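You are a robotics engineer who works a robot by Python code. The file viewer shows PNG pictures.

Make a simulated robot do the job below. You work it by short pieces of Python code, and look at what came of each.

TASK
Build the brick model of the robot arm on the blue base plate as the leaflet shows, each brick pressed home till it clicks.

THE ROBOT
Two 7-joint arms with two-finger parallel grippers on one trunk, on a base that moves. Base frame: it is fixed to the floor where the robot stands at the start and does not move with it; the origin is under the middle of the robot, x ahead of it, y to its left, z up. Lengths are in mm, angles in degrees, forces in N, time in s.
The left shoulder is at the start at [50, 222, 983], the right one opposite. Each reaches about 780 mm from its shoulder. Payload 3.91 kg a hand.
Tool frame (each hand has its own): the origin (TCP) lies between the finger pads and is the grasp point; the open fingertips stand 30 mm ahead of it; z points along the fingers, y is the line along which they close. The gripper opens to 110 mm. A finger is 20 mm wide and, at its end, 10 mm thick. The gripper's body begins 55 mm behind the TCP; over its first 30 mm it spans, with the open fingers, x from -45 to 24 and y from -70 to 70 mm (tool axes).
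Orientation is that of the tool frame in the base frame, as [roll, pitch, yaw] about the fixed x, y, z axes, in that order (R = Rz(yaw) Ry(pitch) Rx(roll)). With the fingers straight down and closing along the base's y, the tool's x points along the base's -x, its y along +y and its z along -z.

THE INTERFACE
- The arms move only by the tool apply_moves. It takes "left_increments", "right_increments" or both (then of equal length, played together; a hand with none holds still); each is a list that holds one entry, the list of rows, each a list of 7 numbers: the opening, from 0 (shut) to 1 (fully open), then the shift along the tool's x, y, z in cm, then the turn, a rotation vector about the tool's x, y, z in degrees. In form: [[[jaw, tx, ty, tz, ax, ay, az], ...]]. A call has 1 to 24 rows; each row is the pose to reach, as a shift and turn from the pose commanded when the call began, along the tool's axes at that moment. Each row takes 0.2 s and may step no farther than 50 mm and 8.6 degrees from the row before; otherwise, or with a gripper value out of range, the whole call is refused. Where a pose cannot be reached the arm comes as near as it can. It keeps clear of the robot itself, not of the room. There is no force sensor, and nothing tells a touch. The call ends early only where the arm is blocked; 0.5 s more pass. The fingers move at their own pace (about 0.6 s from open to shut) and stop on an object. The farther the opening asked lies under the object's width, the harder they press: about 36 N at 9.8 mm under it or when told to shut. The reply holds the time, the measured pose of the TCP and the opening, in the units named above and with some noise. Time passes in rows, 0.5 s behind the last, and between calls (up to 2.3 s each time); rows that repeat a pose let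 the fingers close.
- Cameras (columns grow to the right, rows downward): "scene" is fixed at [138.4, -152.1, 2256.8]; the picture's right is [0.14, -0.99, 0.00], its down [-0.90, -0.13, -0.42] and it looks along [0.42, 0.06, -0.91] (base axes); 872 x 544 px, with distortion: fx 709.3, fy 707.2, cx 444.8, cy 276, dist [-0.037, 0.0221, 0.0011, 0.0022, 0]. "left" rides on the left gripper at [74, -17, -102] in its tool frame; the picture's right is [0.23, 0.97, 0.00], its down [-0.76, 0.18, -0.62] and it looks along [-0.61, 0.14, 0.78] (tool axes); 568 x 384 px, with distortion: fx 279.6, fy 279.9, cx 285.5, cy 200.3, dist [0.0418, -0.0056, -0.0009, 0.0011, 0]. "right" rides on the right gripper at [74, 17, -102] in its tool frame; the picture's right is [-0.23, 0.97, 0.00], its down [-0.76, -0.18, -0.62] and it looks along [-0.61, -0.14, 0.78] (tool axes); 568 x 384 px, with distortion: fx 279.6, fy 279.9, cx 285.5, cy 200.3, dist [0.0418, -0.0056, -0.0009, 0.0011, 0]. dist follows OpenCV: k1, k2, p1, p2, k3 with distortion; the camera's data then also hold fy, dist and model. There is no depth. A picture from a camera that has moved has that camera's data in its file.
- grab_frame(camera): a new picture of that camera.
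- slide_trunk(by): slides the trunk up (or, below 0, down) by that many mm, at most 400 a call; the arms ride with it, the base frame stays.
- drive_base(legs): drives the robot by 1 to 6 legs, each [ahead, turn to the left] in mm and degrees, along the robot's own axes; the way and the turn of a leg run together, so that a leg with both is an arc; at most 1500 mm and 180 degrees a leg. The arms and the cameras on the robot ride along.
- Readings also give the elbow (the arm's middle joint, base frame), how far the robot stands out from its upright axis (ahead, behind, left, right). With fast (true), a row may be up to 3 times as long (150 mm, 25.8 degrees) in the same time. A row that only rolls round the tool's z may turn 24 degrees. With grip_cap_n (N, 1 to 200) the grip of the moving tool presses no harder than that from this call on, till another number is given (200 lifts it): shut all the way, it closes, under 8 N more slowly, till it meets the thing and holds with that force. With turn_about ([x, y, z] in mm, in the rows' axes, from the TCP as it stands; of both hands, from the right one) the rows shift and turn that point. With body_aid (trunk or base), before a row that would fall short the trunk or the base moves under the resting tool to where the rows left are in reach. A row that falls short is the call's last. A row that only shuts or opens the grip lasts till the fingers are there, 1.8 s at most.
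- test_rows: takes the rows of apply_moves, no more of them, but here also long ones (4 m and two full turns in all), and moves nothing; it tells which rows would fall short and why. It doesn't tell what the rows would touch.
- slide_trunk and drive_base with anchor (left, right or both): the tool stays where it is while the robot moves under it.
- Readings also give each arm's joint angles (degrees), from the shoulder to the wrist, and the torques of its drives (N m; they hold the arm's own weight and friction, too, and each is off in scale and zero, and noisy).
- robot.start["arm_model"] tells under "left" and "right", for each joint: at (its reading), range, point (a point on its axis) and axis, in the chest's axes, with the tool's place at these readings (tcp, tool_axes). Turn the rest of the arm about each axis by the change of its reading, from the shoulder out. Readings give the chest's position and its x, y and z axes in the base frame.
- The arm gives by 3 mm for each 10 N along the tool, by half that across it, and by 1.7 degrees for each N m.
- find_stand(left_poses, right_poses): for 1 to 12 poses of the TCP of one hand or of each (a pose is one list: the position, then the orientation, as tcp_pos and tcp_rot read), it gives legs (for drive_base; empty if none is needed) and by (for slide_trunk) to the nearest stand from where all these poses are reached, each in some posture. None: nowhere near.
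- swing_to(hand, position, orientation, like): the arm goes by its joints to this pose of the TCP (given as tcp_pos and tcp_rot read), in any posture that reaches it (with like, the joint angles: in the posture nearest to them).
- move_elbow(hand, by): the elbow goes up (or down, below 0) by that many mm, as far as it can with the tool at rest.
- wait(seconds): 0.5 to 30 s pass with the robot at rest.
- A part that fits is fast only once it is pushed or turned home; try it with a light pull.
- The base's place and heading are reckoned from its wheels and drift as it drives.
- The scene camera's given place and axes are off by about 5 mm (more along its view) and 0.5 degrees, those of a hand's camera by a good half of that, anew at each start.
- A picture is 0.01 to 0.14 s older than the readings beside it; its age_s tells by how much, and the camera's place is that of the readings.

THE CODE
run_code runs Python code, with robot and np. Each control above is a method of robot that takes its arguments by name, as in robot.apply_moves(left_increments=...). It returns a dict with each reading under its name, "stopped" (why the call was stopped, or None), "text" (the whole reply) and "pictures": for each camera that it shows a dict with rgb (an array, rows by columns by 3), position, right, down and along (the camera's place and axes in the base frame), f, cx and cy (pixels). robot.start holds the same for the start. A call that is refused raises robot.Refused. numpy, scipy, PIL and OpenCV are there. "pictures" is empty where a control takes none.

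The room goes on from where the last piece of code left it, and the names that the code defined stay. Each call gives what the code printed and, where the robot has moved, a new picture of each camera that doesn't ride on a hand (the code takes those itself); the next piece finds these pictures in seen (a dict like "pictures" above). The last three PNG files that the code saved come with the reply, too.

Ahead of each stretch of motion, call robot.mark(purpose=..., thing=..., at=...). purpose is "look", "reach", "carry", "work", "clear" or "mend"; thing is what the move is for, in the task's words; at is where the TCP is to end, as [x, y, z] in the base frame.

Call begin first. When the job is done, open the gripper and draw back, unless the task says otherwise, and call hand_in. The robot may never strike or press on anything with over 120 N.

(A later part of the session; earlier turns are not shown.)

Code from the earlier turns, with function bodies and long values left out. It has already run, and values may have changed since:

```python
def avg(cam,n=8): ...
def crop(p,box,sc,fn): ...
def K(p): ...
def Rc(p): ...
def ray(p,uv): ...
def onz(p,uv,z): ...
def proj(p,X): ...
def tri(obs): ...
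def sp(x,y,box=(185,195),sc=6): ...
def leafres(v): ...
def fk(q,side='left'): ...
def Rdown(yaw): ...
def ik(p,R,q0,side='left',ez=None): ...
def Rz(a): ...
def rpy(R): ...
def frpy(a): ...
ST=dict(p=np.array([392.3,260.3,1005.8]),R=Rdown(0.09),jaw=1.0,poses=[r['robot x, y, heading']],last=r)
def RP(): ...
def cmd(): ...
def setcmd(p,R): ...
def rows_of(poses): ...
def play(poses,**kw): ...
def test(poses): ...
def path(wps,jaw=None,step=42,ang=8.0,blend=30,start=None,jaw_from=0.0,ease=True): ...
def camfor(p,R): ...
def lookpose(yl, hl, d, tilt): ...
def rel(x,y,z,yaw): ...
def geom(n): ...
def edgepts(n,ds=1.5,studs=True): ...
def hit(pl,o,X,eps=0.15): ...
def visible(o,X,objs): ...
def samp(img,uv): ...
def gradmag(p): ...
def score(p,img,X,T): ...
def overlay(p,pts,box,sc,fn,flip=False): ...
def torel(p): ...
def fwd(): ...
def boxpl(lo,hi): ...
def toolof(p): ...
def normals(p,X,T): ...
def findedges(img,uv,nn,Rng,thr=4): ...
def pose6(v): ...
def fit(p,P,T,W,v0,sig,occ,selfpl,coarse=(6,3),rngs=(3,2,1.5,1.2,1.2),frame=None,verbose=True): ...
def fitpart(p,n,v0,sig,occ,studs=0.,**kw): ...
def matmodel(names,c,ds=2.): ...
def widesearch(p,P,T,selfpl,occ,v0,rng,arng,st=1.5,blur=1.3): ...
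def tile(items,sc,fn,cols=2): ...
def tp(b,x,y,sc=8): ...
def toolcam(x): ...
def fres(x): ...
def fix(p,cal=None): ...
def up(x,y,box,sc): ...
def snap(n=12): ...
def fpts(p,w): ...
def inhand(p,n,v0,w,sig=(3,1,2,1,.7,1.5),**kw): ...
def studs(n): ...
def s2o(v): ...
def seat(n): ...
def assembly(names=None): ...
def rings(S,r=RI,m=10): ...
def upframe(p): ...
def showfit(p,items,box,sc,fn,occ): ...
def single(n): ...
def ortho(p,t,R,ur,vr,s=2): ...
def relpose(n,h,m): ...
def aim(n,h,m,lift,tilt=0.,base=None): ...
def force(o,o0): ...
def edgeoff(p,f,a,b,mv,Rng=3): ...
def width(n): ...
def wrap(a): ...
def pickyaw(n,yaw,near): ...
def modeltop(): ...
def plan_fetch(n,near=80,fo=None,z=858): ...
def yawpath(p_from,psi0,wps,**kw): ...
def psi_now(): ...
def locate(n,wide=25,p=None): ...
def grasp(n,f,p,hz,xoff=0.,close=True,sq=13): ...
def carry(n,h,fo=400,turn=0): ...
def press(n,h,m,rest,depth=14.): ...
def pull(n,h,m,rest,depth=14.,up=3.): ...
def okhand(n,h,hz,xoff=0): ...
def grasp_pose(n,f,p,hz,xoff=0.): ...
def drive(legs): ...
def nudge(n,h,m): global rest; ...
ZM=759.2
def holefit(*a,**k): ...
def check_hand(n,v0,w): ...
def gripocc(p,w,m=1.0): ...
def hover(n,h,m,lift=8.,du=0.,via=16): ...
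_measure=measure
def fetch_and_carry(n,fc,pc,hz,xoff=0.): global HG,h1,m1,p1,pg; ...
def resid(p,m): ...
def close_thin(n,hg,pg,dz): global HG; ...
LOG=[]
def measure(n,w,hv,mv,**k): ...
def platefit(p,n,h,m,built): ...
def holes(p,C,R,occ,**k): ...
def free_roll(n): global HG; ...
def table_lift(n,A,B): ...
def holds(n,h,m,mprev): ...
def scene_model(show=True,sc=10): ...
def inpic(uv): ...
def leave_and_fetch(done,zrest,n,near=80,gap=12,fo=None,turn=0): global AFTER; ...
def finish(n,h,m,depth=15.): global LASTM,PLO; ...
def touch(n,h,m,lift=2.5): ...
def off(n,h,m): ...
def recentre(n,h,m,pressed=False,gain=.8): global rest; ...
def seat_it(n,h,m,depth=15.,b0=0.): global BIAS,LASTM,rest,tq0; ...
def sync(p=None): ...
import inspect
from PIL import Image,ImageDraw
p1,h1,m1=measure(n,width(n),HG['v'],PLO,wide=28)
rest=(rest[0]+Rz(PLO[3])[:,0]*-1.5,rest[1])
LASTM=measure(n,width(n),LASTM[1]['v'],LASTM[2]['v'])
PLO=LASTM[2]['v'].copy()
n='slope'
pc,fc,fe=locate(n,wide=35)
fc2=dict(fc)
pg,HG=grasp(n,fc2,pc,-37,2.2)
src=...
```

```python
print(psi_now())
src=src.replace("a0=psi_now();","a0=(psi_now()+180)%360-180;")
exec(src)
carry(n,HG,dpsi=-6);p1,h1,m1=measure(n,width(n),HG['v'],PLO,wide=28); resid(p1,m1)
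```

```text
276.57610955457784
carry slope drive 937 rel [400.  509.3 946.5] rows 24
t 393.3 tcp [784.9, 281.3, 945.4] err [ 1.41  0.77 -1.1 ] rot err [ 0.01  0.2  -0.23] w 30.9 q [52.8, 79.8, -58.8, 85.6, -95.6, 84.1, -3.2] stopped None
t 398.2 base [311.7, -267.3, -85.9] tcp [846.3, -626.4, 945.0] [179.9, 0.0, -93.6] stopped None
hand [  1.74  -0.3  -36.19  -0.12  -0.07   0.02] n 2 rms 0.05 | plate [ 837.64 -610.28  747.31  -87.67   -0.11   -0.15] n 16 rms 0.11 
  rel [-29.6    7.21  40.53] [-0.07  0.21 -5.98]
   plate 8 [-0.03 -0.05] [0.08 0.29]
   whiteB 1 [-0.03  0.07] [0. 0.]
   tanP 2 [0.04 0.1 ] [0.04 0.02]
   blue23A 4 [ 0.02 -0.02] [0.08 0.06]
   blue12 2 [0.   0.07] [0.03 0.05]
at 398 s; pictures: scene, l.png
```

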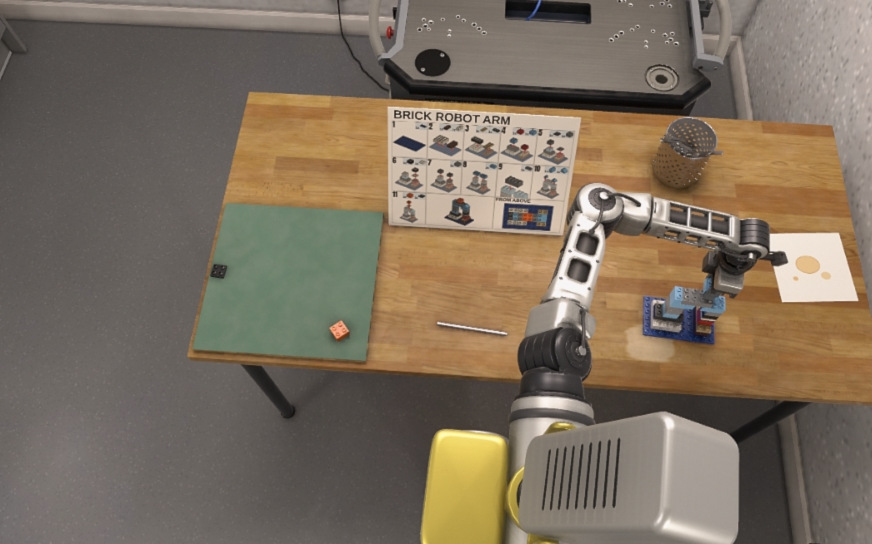

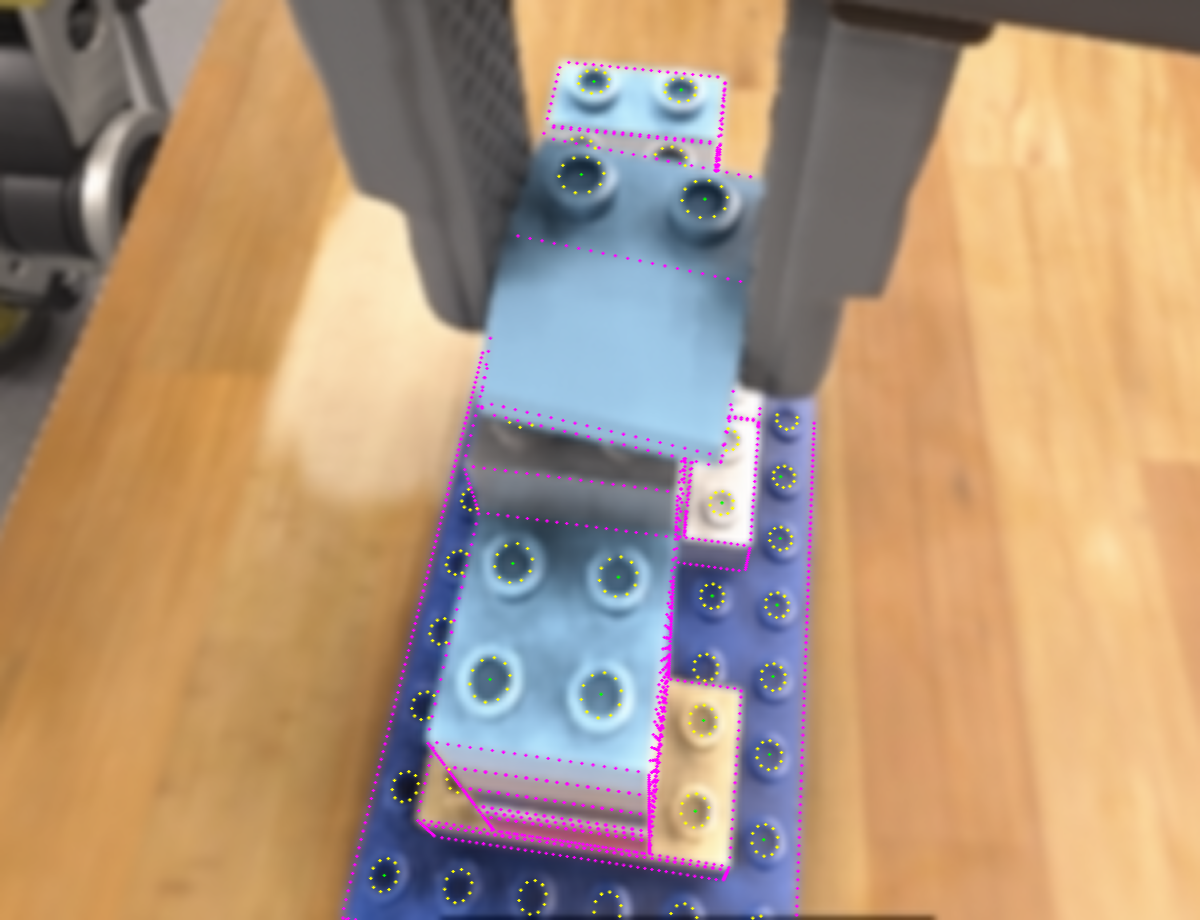

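```python
p2,h2,m2=hover(n,h1,m1,du=2.8,via=23); resid(p2,m2)
```

```text
t 399.6 tcp [839.1, -659.5, 912.4] err [-1.17 -0.55 -0.41] rot err [ 0.07  0.09 -0.31] w 30.9 q [52.9, 71.3, -59.3, 77.3, -99.5, 82.9, 1.5] stopped None
hand [  1.81  -0.27 -36.06  -0.17  -0.08   0.02] n 2 rms 0.09 | plate [ 838.24 -610.71  746.49  -87.57   -0.26   -0.16] n 16 rms 0.10 
  rel [ 3.14 -1.14  7.18] [-0.22  0.31 -0.42]
   plate 12 [ 0.   -0.02] [0.1  0.09]
   tanP 2 [0.02 0.02] [0.   0.03]
   grey24 2 [-0.02  0.02] [0.01 0.03]
at 400 s; pictures: scene, l.png
```

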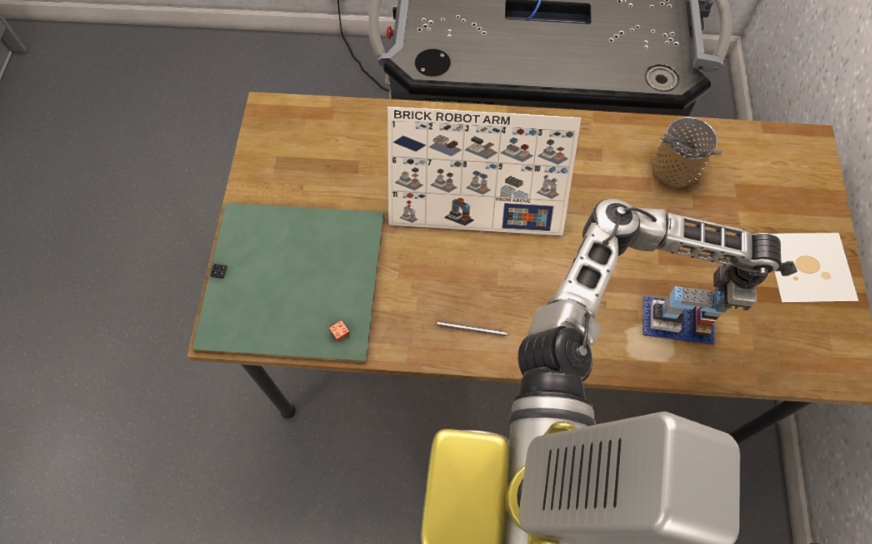

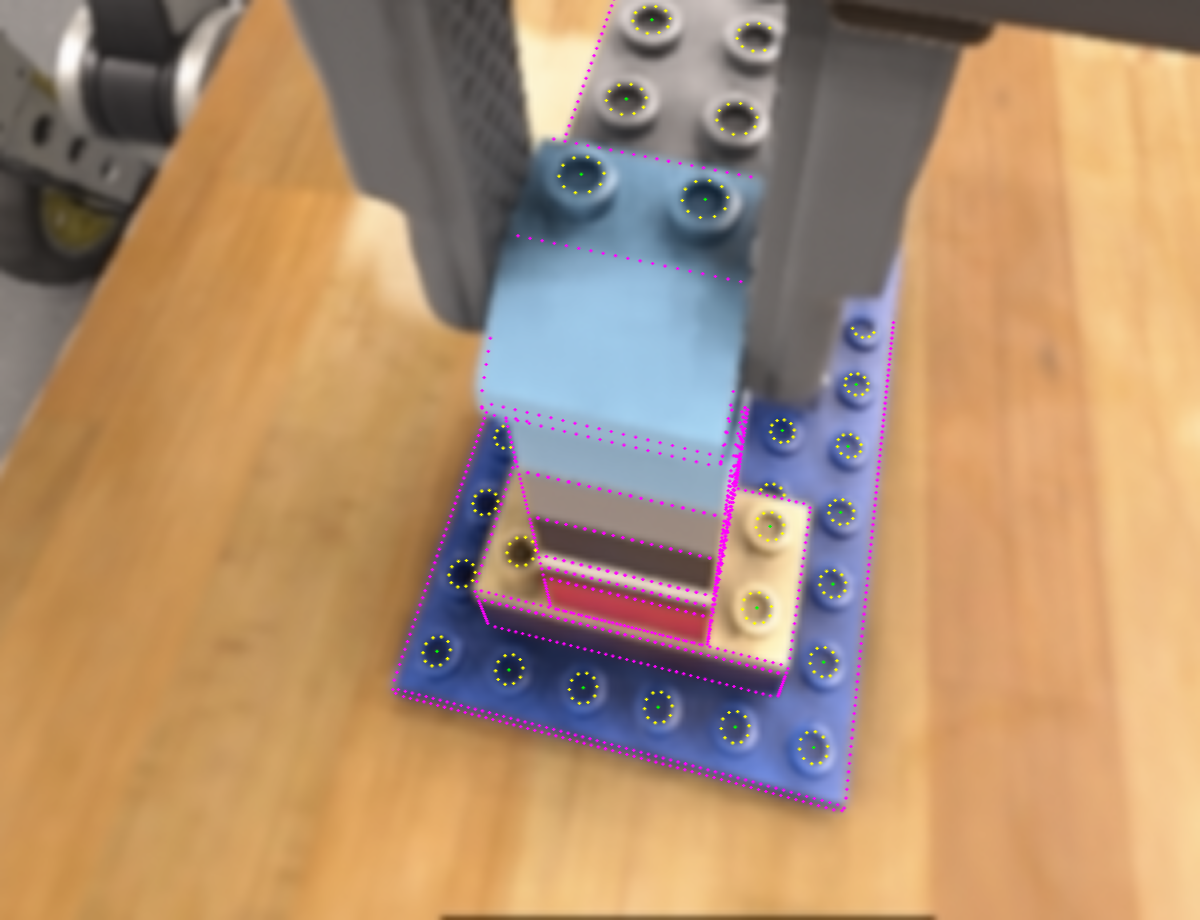

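```python
ok=seat_it(n,h2,m2,depth=15.,b0=0.)
```

```text
t 400.5 tcp [840.7, -657.2, 909.0] err [-0.49 -1.38  1.58] rot err [ 0.21  0.41 -0.24] w 30.9 q [52.1, 71.6, -59.4, 77.2, -99.3, 82.0, 1.6] stopped None
hand [  1.82  -0.23 -36.04  -0.1   -0.08   0.02] n 2 rms 0.09 | plate [ 838.43 -609.86  746.42  -87.52   -0.13   -0.16] n 16 rms 0.13 
  rel [0.66 1.15 2.9 ] [-0.26  0.33  0.08]
t 401.5 tcp [841.9, -654.8, 908.3] err [1.68 0.1  1.38] rot err [ 0.03 -0.1   0.06] w 30.9 q [51.8, 72.1, -59.5, 78.1, -99.6, 81.6, 2.4] stopped None
hand [  1.82  -0.24 -36.03  -0.09  -0.08   0.02] n 2 rms 0.08 | plate [ 837.71 -610.17  747.62  -87.55   -0.27   -0.12] n 17 rms 0.10 
  rel [-0.68  0.79  2.86] [0.21 0.07 0.26]
t 402.0 tcp [841.6, -654.4, 908.2] err [2.01 0.57 1.28] rot err [ 0.02  0.1  -0.04] w 30.9 q [51.8, 72.2, -59.4, 78.2, -99.5, 81.7, 2.5] stopped None
hand [  1.83  -0.23 -36.02  -0.13  -0.08   0.02] n 2 rms 0.09 | plate [ 838.16 -608.63  746.94  -87.6    -0.19   -0.14] n 18 rms 0.13 
  rel [-1.02  0.5   2.88] [0.04 0.11 0.34]
t 402.5 tcp [839.5, -654.5, 907.5] err [0.29 0.79 0.58] rot err [ 0.13  0.   -0.14] w 30.9 q [51.8, 72.1, -59.5, 78.3, -99.5, 81.6, 2.5] stopped None
hand [  1.82  -0.24 -36.04  -0.11  -0.08   0.02] n 2 rms 0.08 | plate [ 837.47 -609.68  747.09  -87.48   -0.1    -0.18] n 17 rms 0.14 
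  rel [-1.07 -0.24  2.03] [0.07 0.13 0.08]
t 403.4 tcp [839.7, -655.2, 903.1] err [-0.15 -3.56 12.68] rot err [-0.58  0.17 -0.14] w 30.9 q [50.9, 72.1, -59.4, 77.8, -99.2, 80.1, 2.0] stopped None
hand [  1.82  -0.24 -36.04  -0.11  -0.08   0.02] n 2 rms 0.08 | plate [ 836.23 -610.49  747.57  -87.47   -0.31   -0.09] n 15 rms 0.13 
  rel [-1.3  -0.25 -1.47] [-0.11 -0.61  0.17]
  force [ -0.48   0.16 -25.38] wrist [-0.27  0.32]
t 404.4 tcp [838.9, -656.0, 907.9] err [-0.31 -0.71 -1.32] rot err [ 0.02  0.1  -0.14] w 30.9 q [51.8, 72.0, -59.2, 78.2, -99.6, 81.8, 2.5] stopped None
hand [  1.82  -0.25 -36.03  -0.12  -0.08   0.02] n 2 rms 0.09 | plate [ 836.79 -611.3   751.29  -87.46    0.14   -0.62] n 16 rms 0.15 
  rel [-0.92 -0.2  -1.13] [-0.25  0.64  0.12]
pull: gap -1.13 (pressed -1.47), model lifted 4.0 (fit 0.17) HOLDS
travel under the press 3.50
at 404 s; pictures: scene, pressed.png, l.png
```

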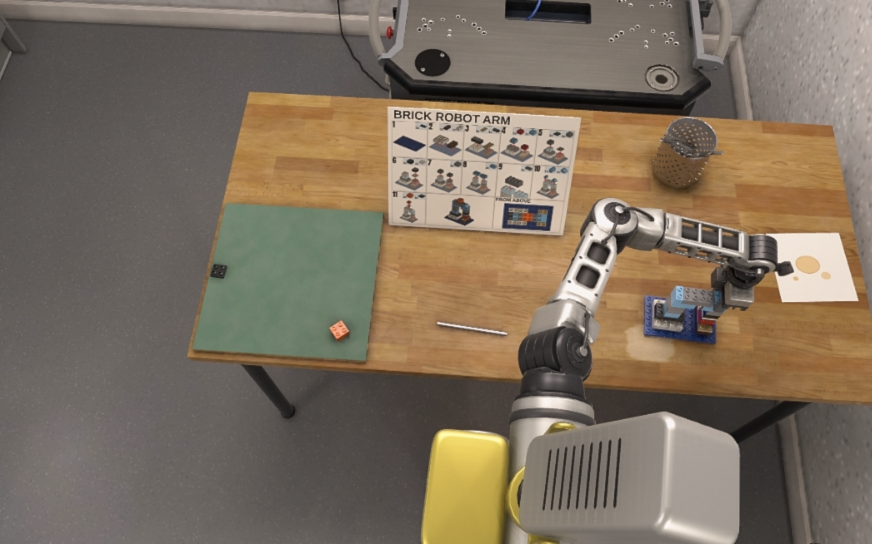

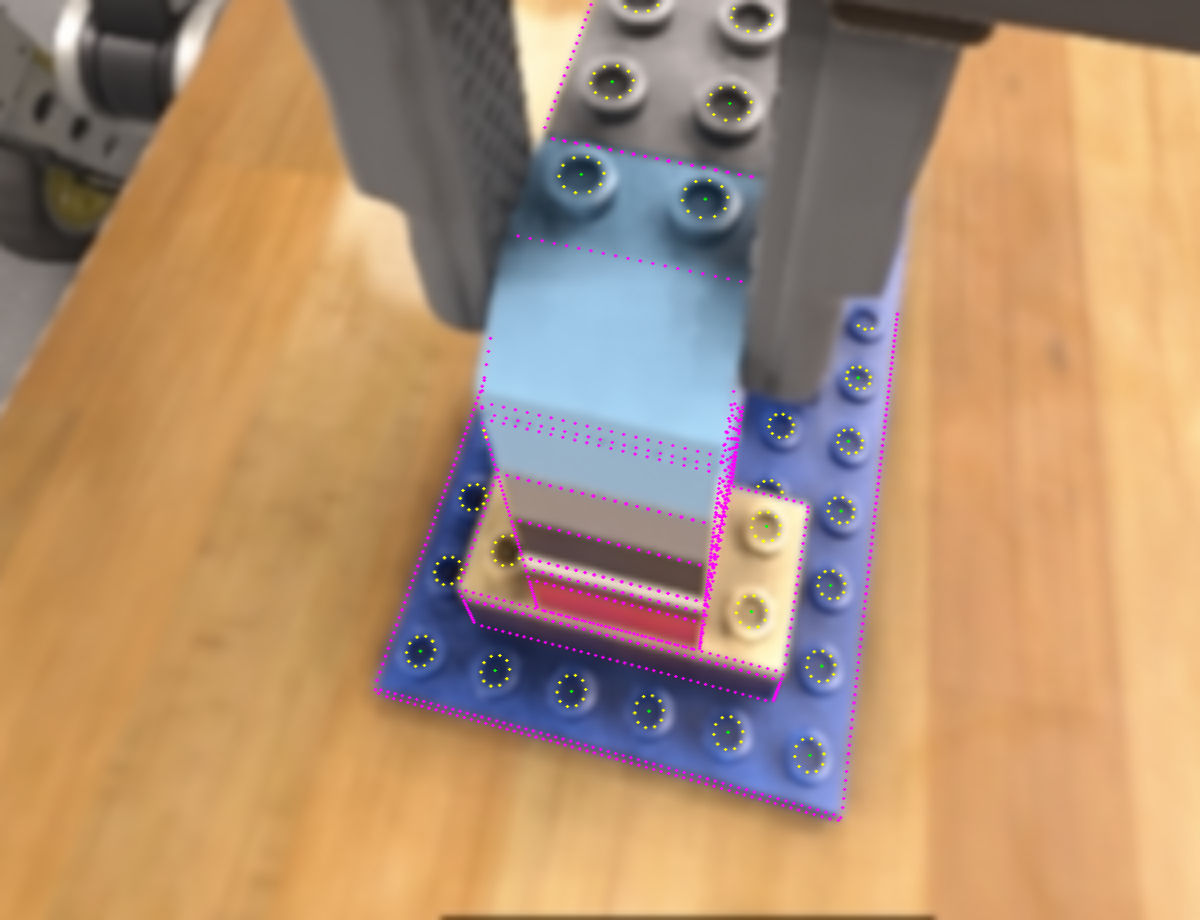

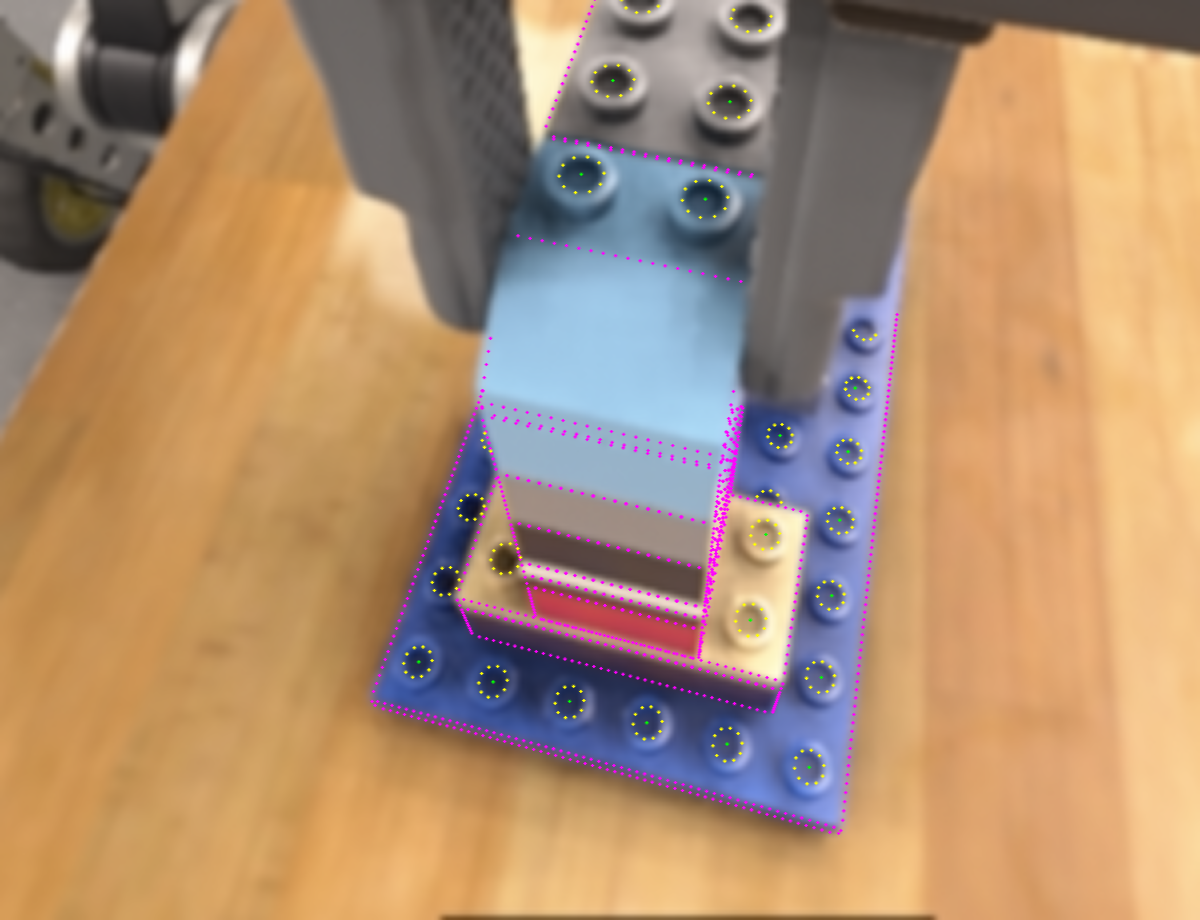

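```python
r=measure(n,width(n),LASTM[1]['v'],LASTM[2]['v'],msig=(20,20,5,5,.5,.5))
for k in(-4,-3,-2,-1):
    p_,h_,m_=LOG[k][2:]
    P,T,S,oc,own=assembly()
    i=[j for j,o in enumerate(m_['ok']) if own[o]=='grey24']
    print(k,h_['uv'].round(2).tolist(),m_['uv'][i].round(2).tolist())
```

```text
hand [  1.84  -0.24 -36.02  -0.14  -0.08   0.02] n 2 rms 0.09 | plate [ 836.8  -611.3   751.34  -87.47    0.14   -0.61] n 16 rms 0.15 
  rel [-0.93 -0.19 -1.16] [-0.24  0.63  0.11]
-4 [[304.15, 185.92], [273.13, 179.71]] [[289.0, 226.06], [295.9, 205.26], [267.22, 199.88]]
-3 [[304.17, 185.92], [273.15, 179.72]] [[296.44, 209.06], [267.05, 203.63]]
-2 [[304.18, 185.94], [273.15, 179.72]] [[296.29, 209.36], [267.03, 204.06]]
-1 [[304.17, 185.93], [273.14, 179.69]] [[296.28, 209.34], [267.03, 204.08]]
at 404 s; pictures: l.png
```

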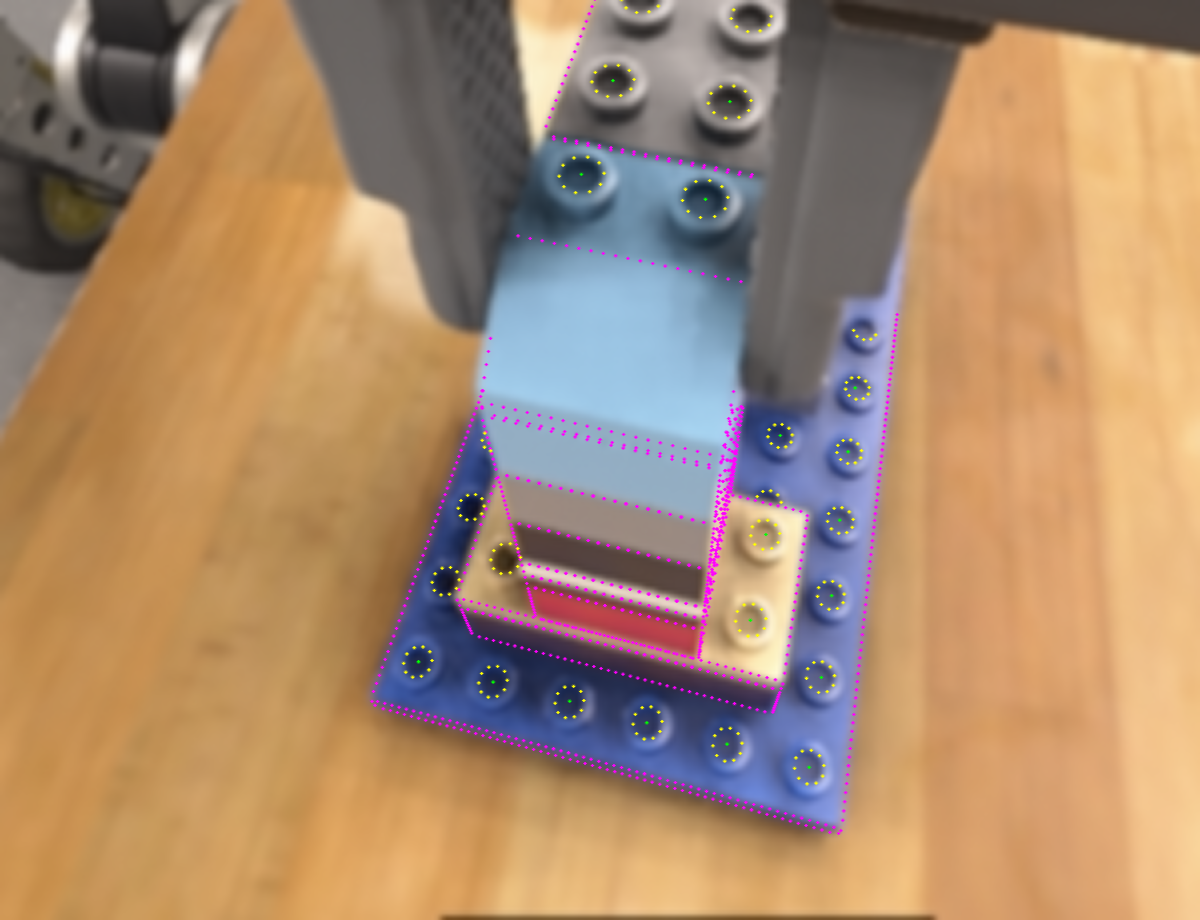

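```python
leave_and_fetch('slope',rest[0][2]-.5,'blackP',near=80,gap=10,fo=200); n='blackP'; pc,fc,fe=locate(n,wide=35)
```

```text
fetch blackP drive -879 rel [200.   496.61 858.  ] psi 93.1 rows 10
t 406.1 tcp [838.9, -655.0, 932.0] err [-0.31  0.3   1.08] rot err [-0.08  0.09 -0.14] w 53.8 q [53.6, 73.4, -58.0, 80.2, -99.1, 84.9, 3.1] stopped None
released: plate [ 835.39 -610.57  748.54  -87.54   -0.13   -0.08] 25 0.11 moved [-1.4   0.73]
   plate 11 [ 0.04 -0.06] [0.09 0.1 ]
   whiteA 2 [-0.2   0.03] [0.17 0.06]
   whiteB 2 [-0.01  0.24] [0.02 0.01]
   tanP 2 [-0.02  0.02] [0.   0.06]
   grey24 6 [0.03 0.02] [0.06 0.03]
   slope 2 [-0.02 -0.04] [0.04 0.05]
t 408.5 tcp [822.1, -431.6, 857.1] err [ 0.76 -0.04 -0.9 ] rot err [0.1  0.01 0.21] w 41.8 q [38.6, 107.7, -85.5, 114.3, -95.8, 43.2, 9.1] stopped None
t 413.2 base [255.5, 607.4, -86.5] tcp [764.7, 436.5, 856.9] [180.0, 0.1, -87.1] stopped None
shift [2.5 2.5] turn 0.0 | edges [760.96 449.64 758.71 -88.22] rms 0.30 n 177
holes [760.85 449.26 758.8  -88.3 ] n 4 rms 0.04 sd [0.16 0.43 0.96 0.38]
tool [764.97 436.63 857.37] cmd [764.84 436.56 857.14]
at 413 s; pictures: scene, after.png, l.png
```

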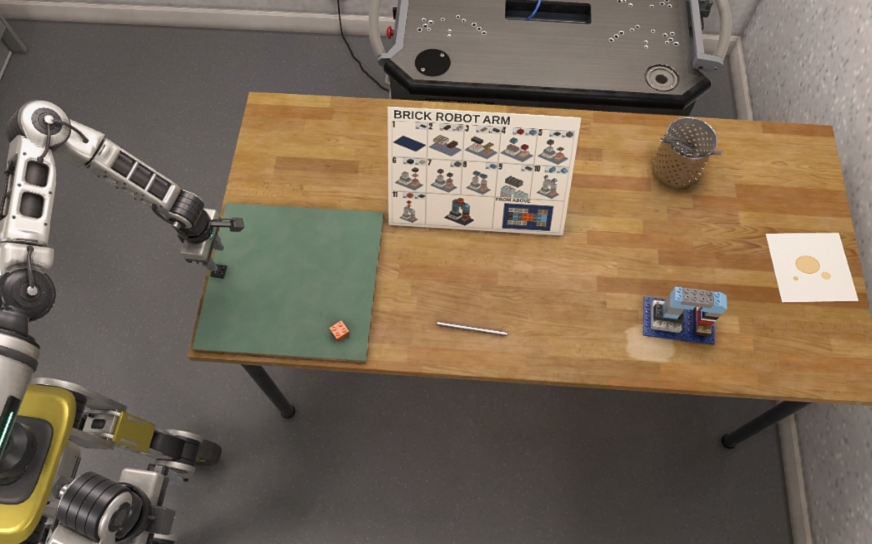

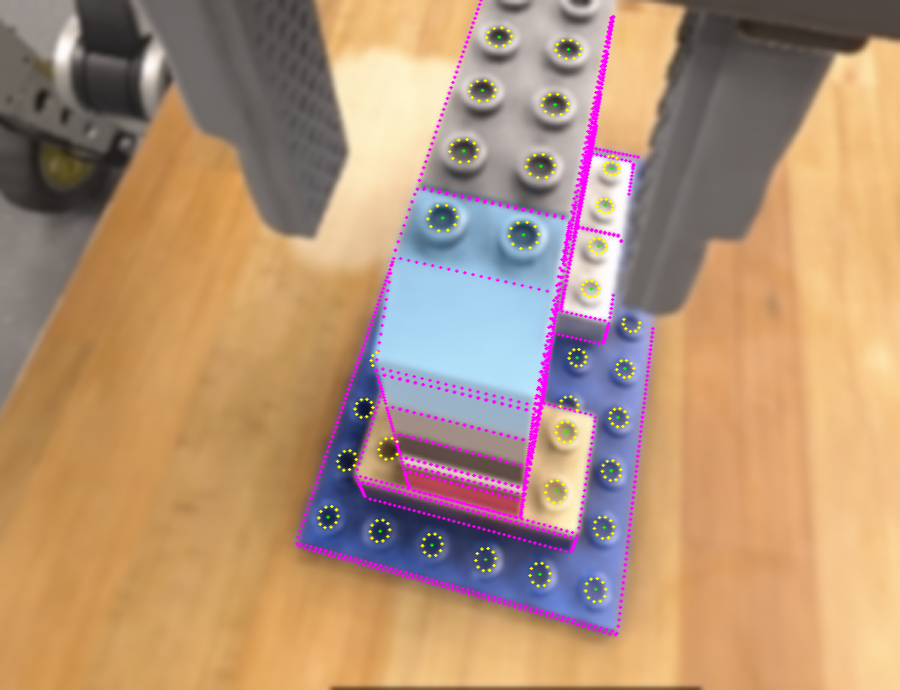

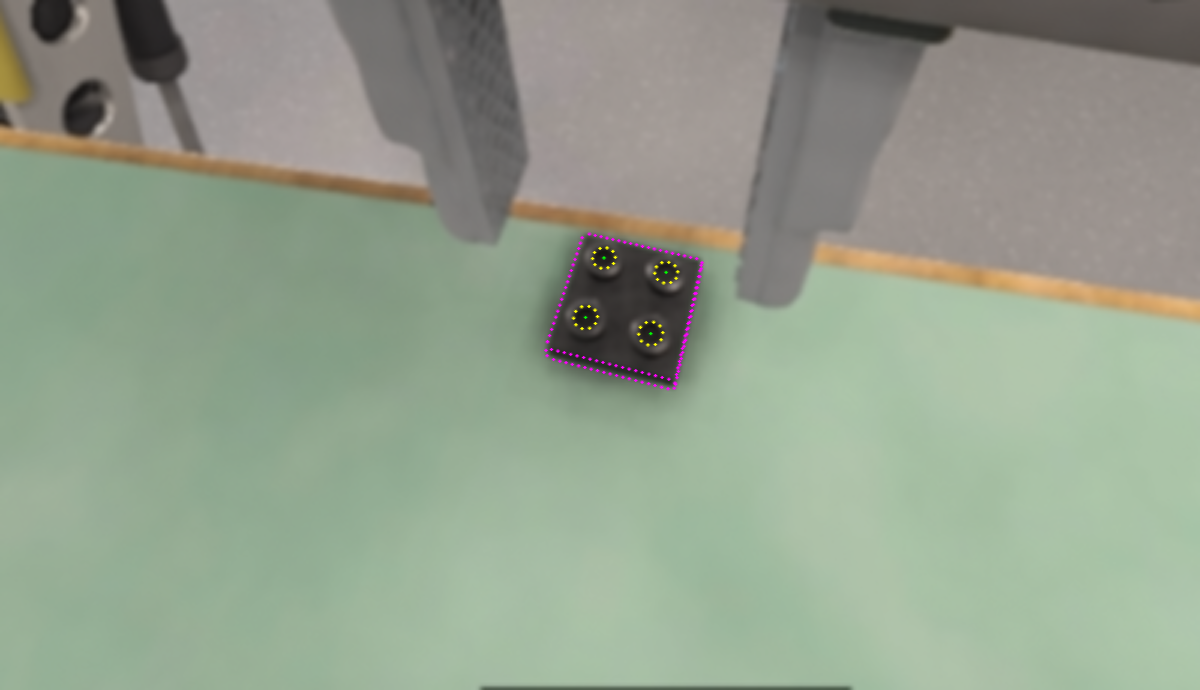

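```python
pg,hg=grasp(n,fc,pc,-35.0,close=False); print('tool z-ZM',pg['tool'][0][2]-ZM,ST['last']['left_tcp_pos'][2]-ZM,'cmd',cmd()[0][2]-ZM)
```

```text
t 415.0 tcp [760.8, 451.7, 793.5] err [ 0.09  2.51 -0.07] rot err [ 0.11 -0.2   0.25] w 41.8 q [34.4, 99.4, -91.4, 108.4, -103.8, 34.2, 14.6] stopped None
in hand: edges [ -0.33   0.39 -36.3   -0.04  -0.    -0.05] holes [  0.3    0.36 -35.82  -0.26  -0.03   0.1 ] n 4 rms 0.11 part z 758.2
tool z-ZM 34.79798549963243 34.299999999999955 cmd 34.366379512457684
at 415 s; pictures: scene, h.png
```

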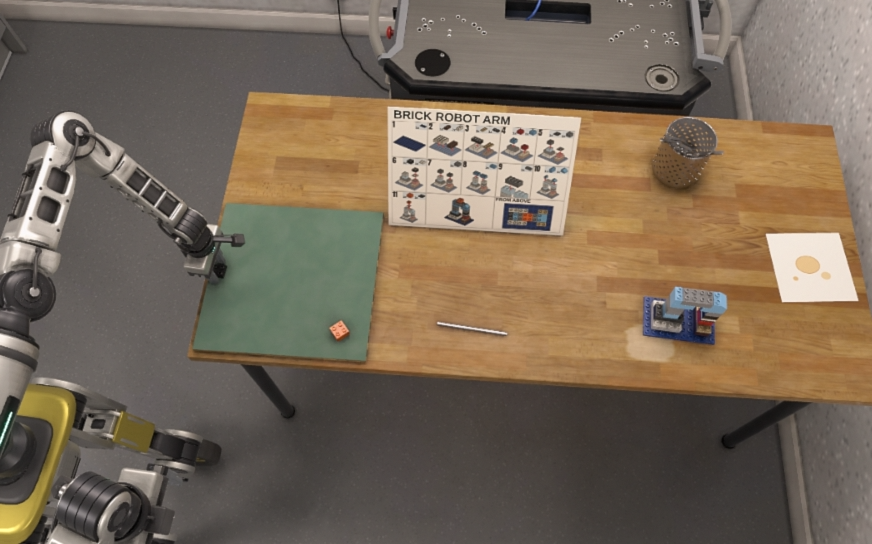

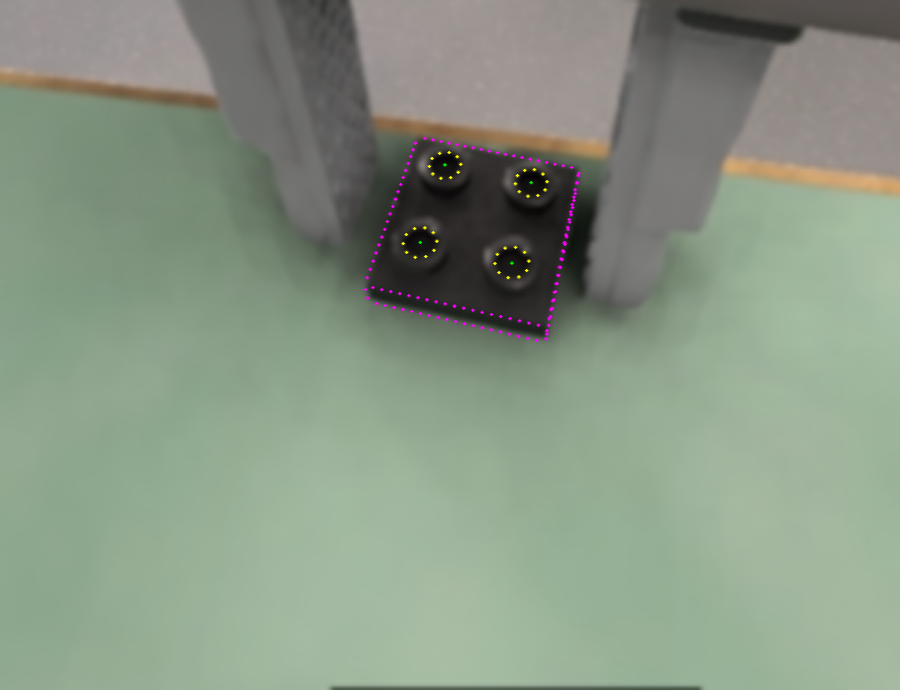

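```python
close_thin(n,hg,pg,1.0); free_roll(n)
```

```text
t 415.9 tcp [760.9, 449.8, 792.1] err [-0.23  0.73 -0.47] rot err [-0.1 -0.1  0. ] w 30.7 q [34.4, 99.1, -91.3, 108.1, -103.7, 34.2, 14.0] stopped None
in hand: edges [ -1.91  -0.51 -34.08   1.56   0.01  -0.02] holes [ -1.36  -0.71 -33.75   0.94   0.09   0.04] n 4 rms 0.21 part z 760.6
35.14993932140078 32.89999999999998
with free roll [ -1.36  -0.36 -33.7    0.5    1.97   0.13] 0.09053764049571862
at 416 s; pictures: scene, h.png
```

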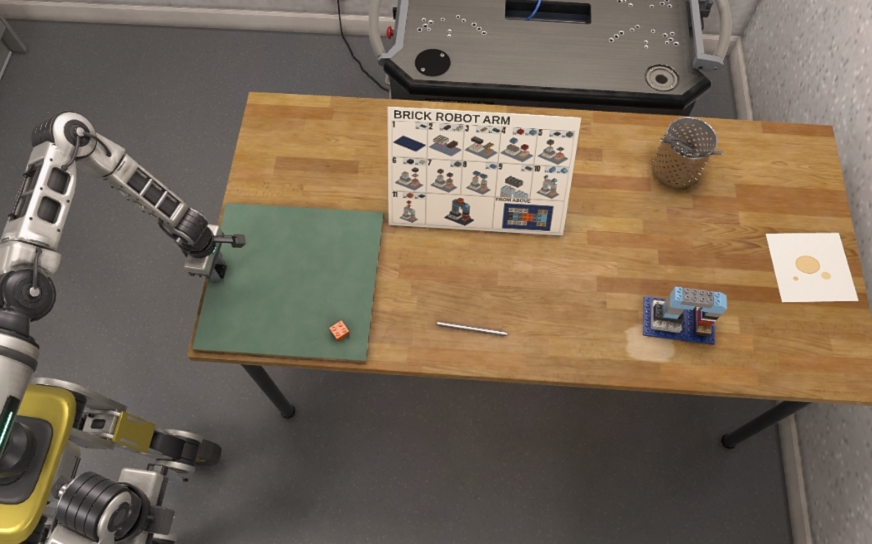

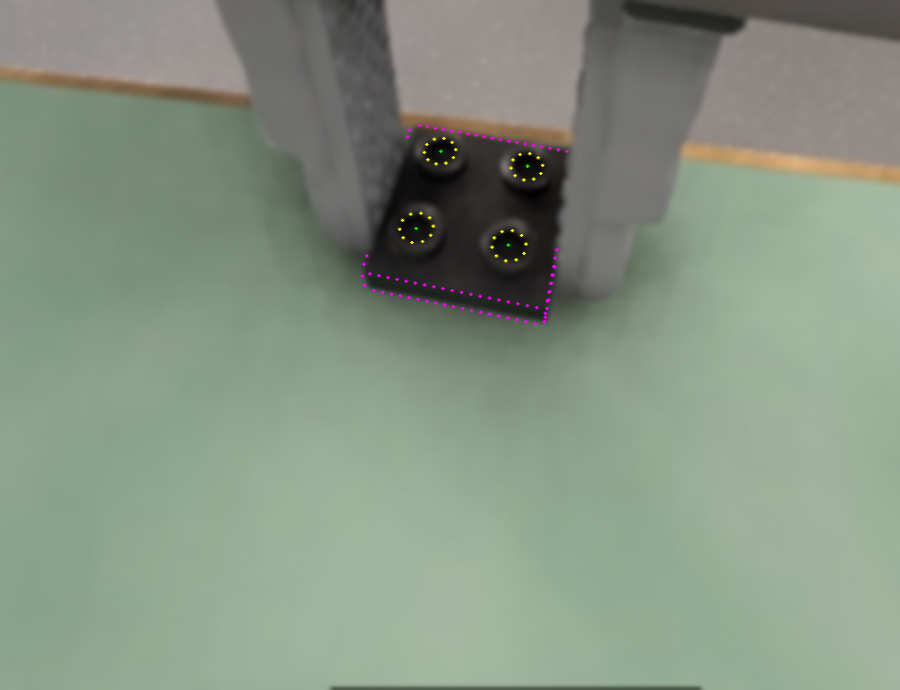

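```python
for e in LOG:
    if e[0] in('dgreyP','whiteP','tanP'):
        d,rv=relpose(e[0],e[3],e[4]);print(e[0],e[3]['v'],'|',d,rv)
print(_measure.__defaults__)
x0,y0,x1,y1=235,100,365,210;sc=9
pg=snap(8)
im=Image.fromarray(np.clip((pg['rgb'][y0:y1,x0:x1]/255.)**.55*290,0,255).astype(np.uint8)).resize(((x1-x0)*sc,(y1-y0)*sc),Image.BICUBIC);im.rotate(180).save('o.png')
```

```text
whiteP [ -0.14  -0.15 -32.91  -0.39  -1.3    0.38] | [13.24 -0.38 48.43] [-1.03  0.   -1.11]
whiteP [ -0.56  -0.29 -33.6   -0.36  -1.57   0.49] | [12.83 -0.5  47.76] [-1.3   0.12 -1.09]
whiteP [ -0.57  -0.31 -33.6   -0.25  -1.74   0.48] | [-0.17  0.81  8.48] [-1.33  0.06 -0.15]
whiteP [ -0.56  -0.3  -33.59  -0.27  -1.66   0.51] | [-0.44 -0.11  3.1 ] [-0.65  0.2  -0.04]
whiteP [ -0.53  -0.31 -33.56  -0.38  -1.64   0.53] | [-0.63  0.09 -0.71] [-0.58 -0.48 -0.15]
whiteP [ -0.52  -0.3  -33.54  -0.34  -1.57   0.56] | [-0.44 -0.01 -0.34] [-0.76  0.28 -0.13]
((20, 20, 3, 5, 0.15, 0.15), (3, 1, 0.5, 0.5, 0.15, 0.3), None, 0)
at 416 s; pictures: o.png
```

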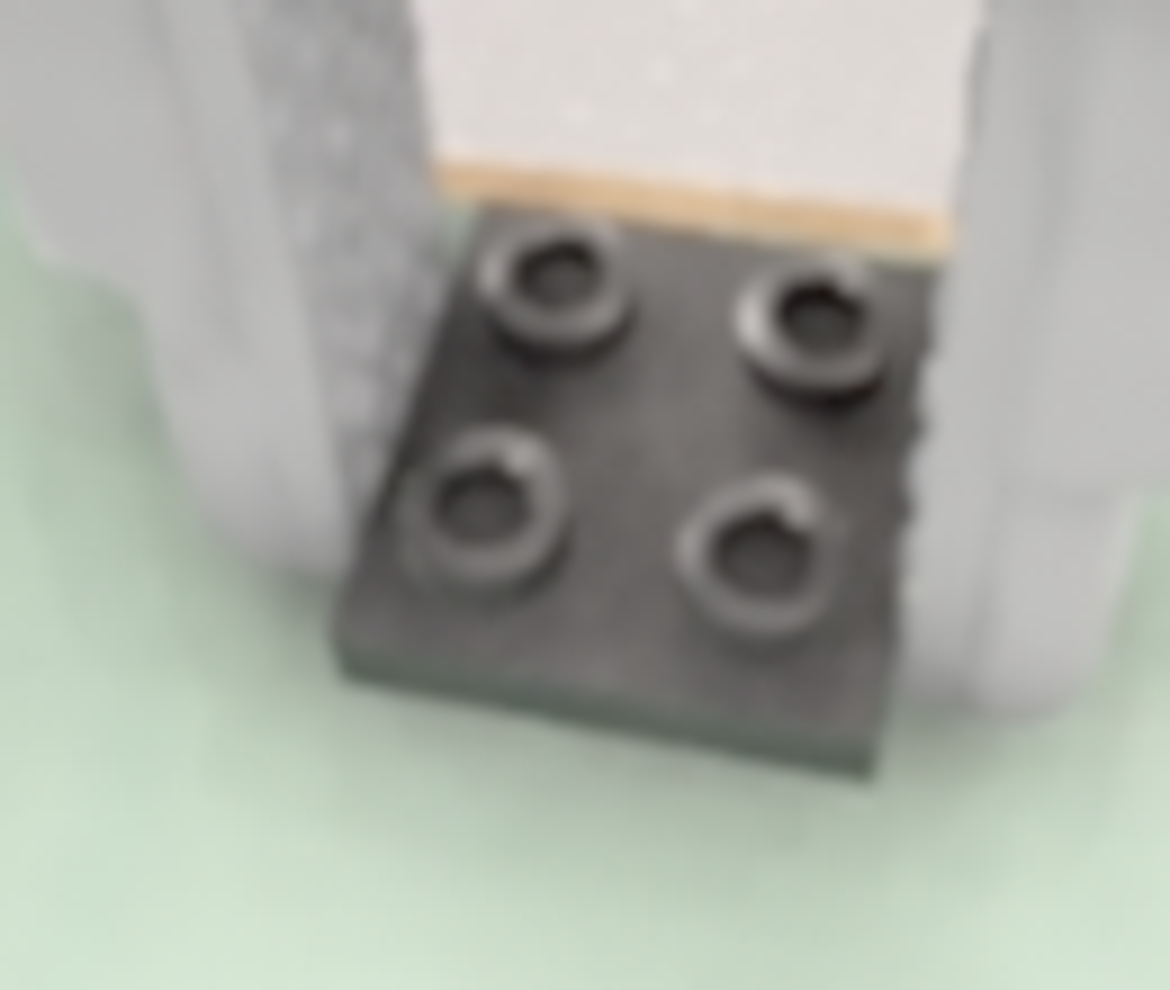

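```python
_measure.__defaults__=((20,20,3,5,.15,.15),(3,.4,.5,.5,2.,.3),None,0)
carry(n,HG);p1,h1,m1=measure(n,width(n),HG['v'],PLO,wide=32); resid(p1,m1)
```

```text
carry blackP drive 853 rel [400.   504.42 956.5 ] rows 8
t 417.9 tcp [783.2, 240.1, 957.2] err [-0.2   0.96  0.7 ] rot err [0.2  0.01 0.04] w 30.7 q [53.4, 79.4, -57.1, 86.6, -96.0, 86.6, 4.3] stopped None
t 422.4 base [305.8, -228.8, -87.4] tcp [824.7, -605.5, 957.8] [179.9, 0.1, -88.6] stopped None
hand [ -1.26  -0.08 -33.45  -0.05   2.33   0.15] n 4 rms 0.14 | plate [ 845.62 -608.96  747.38  -87.28   -0.11   -0.18] n 20 rms 0.13 
  rel [ -4.72 -21.13  36.78] [ 2.35  0.4  -1.4 ]
   plate 14 [-0.02 -0.01] [0.15 0.14]
   grey24 4 [-0.01  0.03] [0.03 0.04]
   slope 2 [ 0.   -0.07] [0.02 0.04]
at 422 s; pictures: scene, l.png
```

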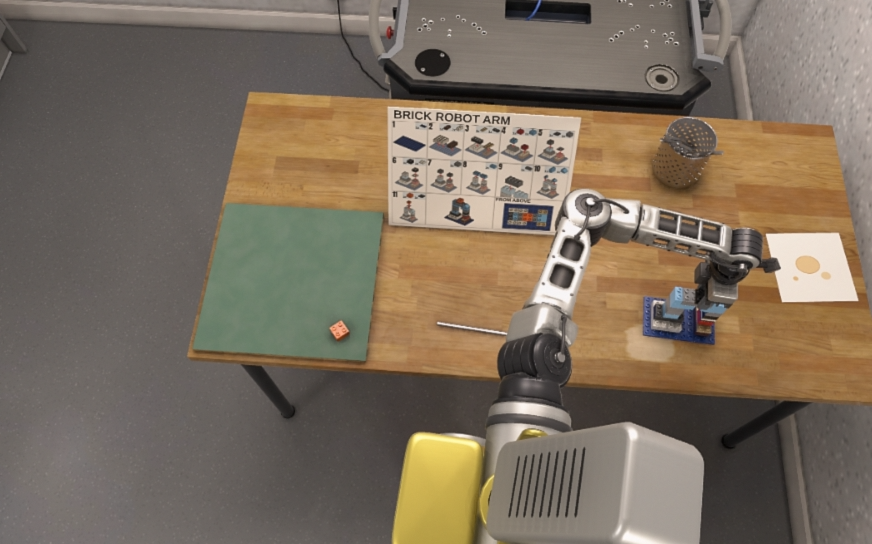

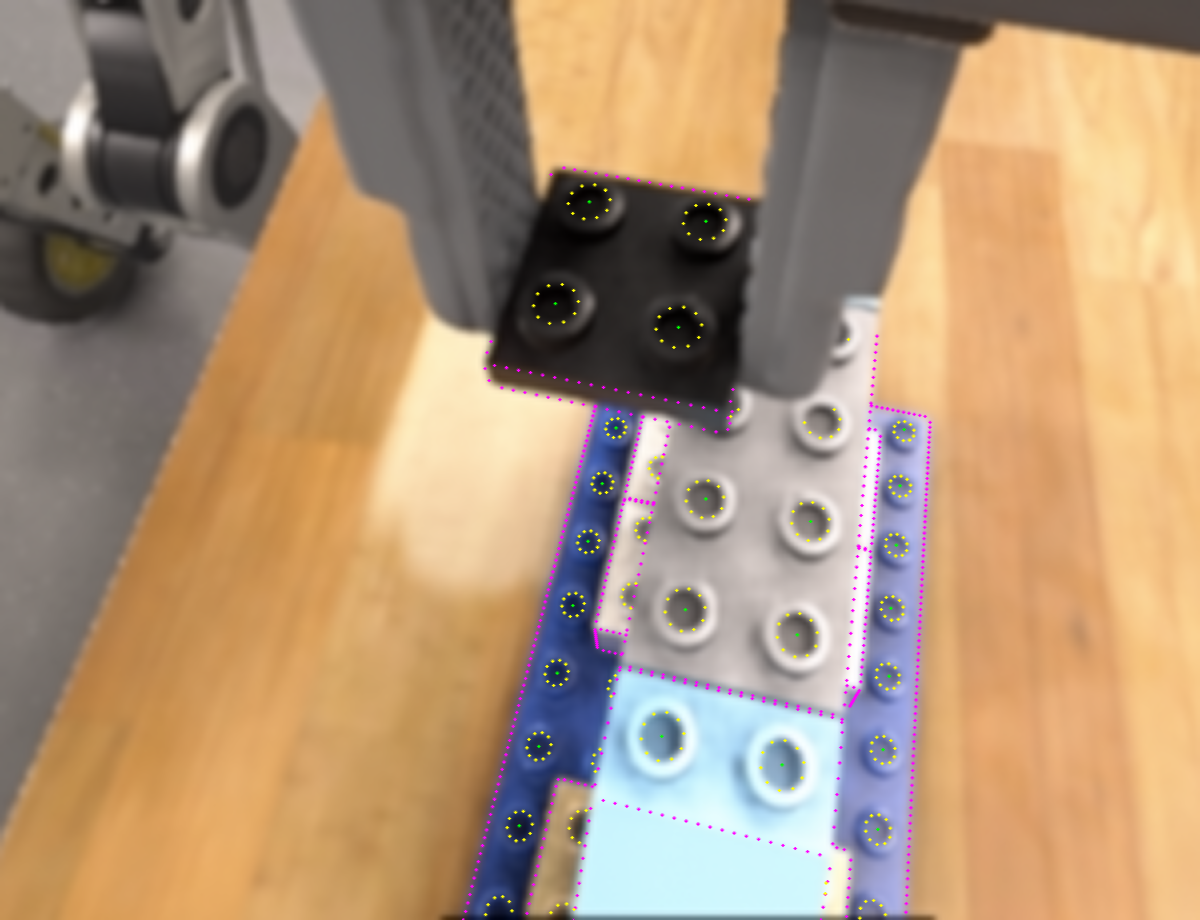

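```python
aim.__defaults__=(.6,None)
try: p2,h2,m2=hover(n,h1,m1,du=0.)
finally: aim.__defaults__=(0.,None)
resid(p2,m2)
```

```text
t 424.3 tcp [847.4, -609.6, 930.0] err [ 0.5  -0.34  0.67] rot err [ 0.17 -0.3   0.02] w 30.7 q [51.1, 77.5, -57.8, 79.2, -95.3, 82.6, -0.1] stopped None
hand [ -1.23  -0.11 -33.44   0.07   2.07   0.16] n 4 rms 0.10 | plate [ 845.99 -607.66  746.54  -87.28   -0.12   -0.07] n 16 rms 0.12 
  rel [0.02 0.07 8.5 ] [0.84 0.33 0.28]
   plate 10 [-0.03 -0.1 ] [0.16 0.29]
   whiteB 2 [0.09 0.19] [0.05 0.05]
   tanP 1 [-0.01  0.06] [0. 0.]
   grey24 2 [0.01 0.04] [0.02 0.03]
   blue12 1 [-0.01  0.01] [0. 0.]
   slope 2 [-0.01 -0.02] [0.03 0.01]
at 424 s; pictures: scene, l.png
```

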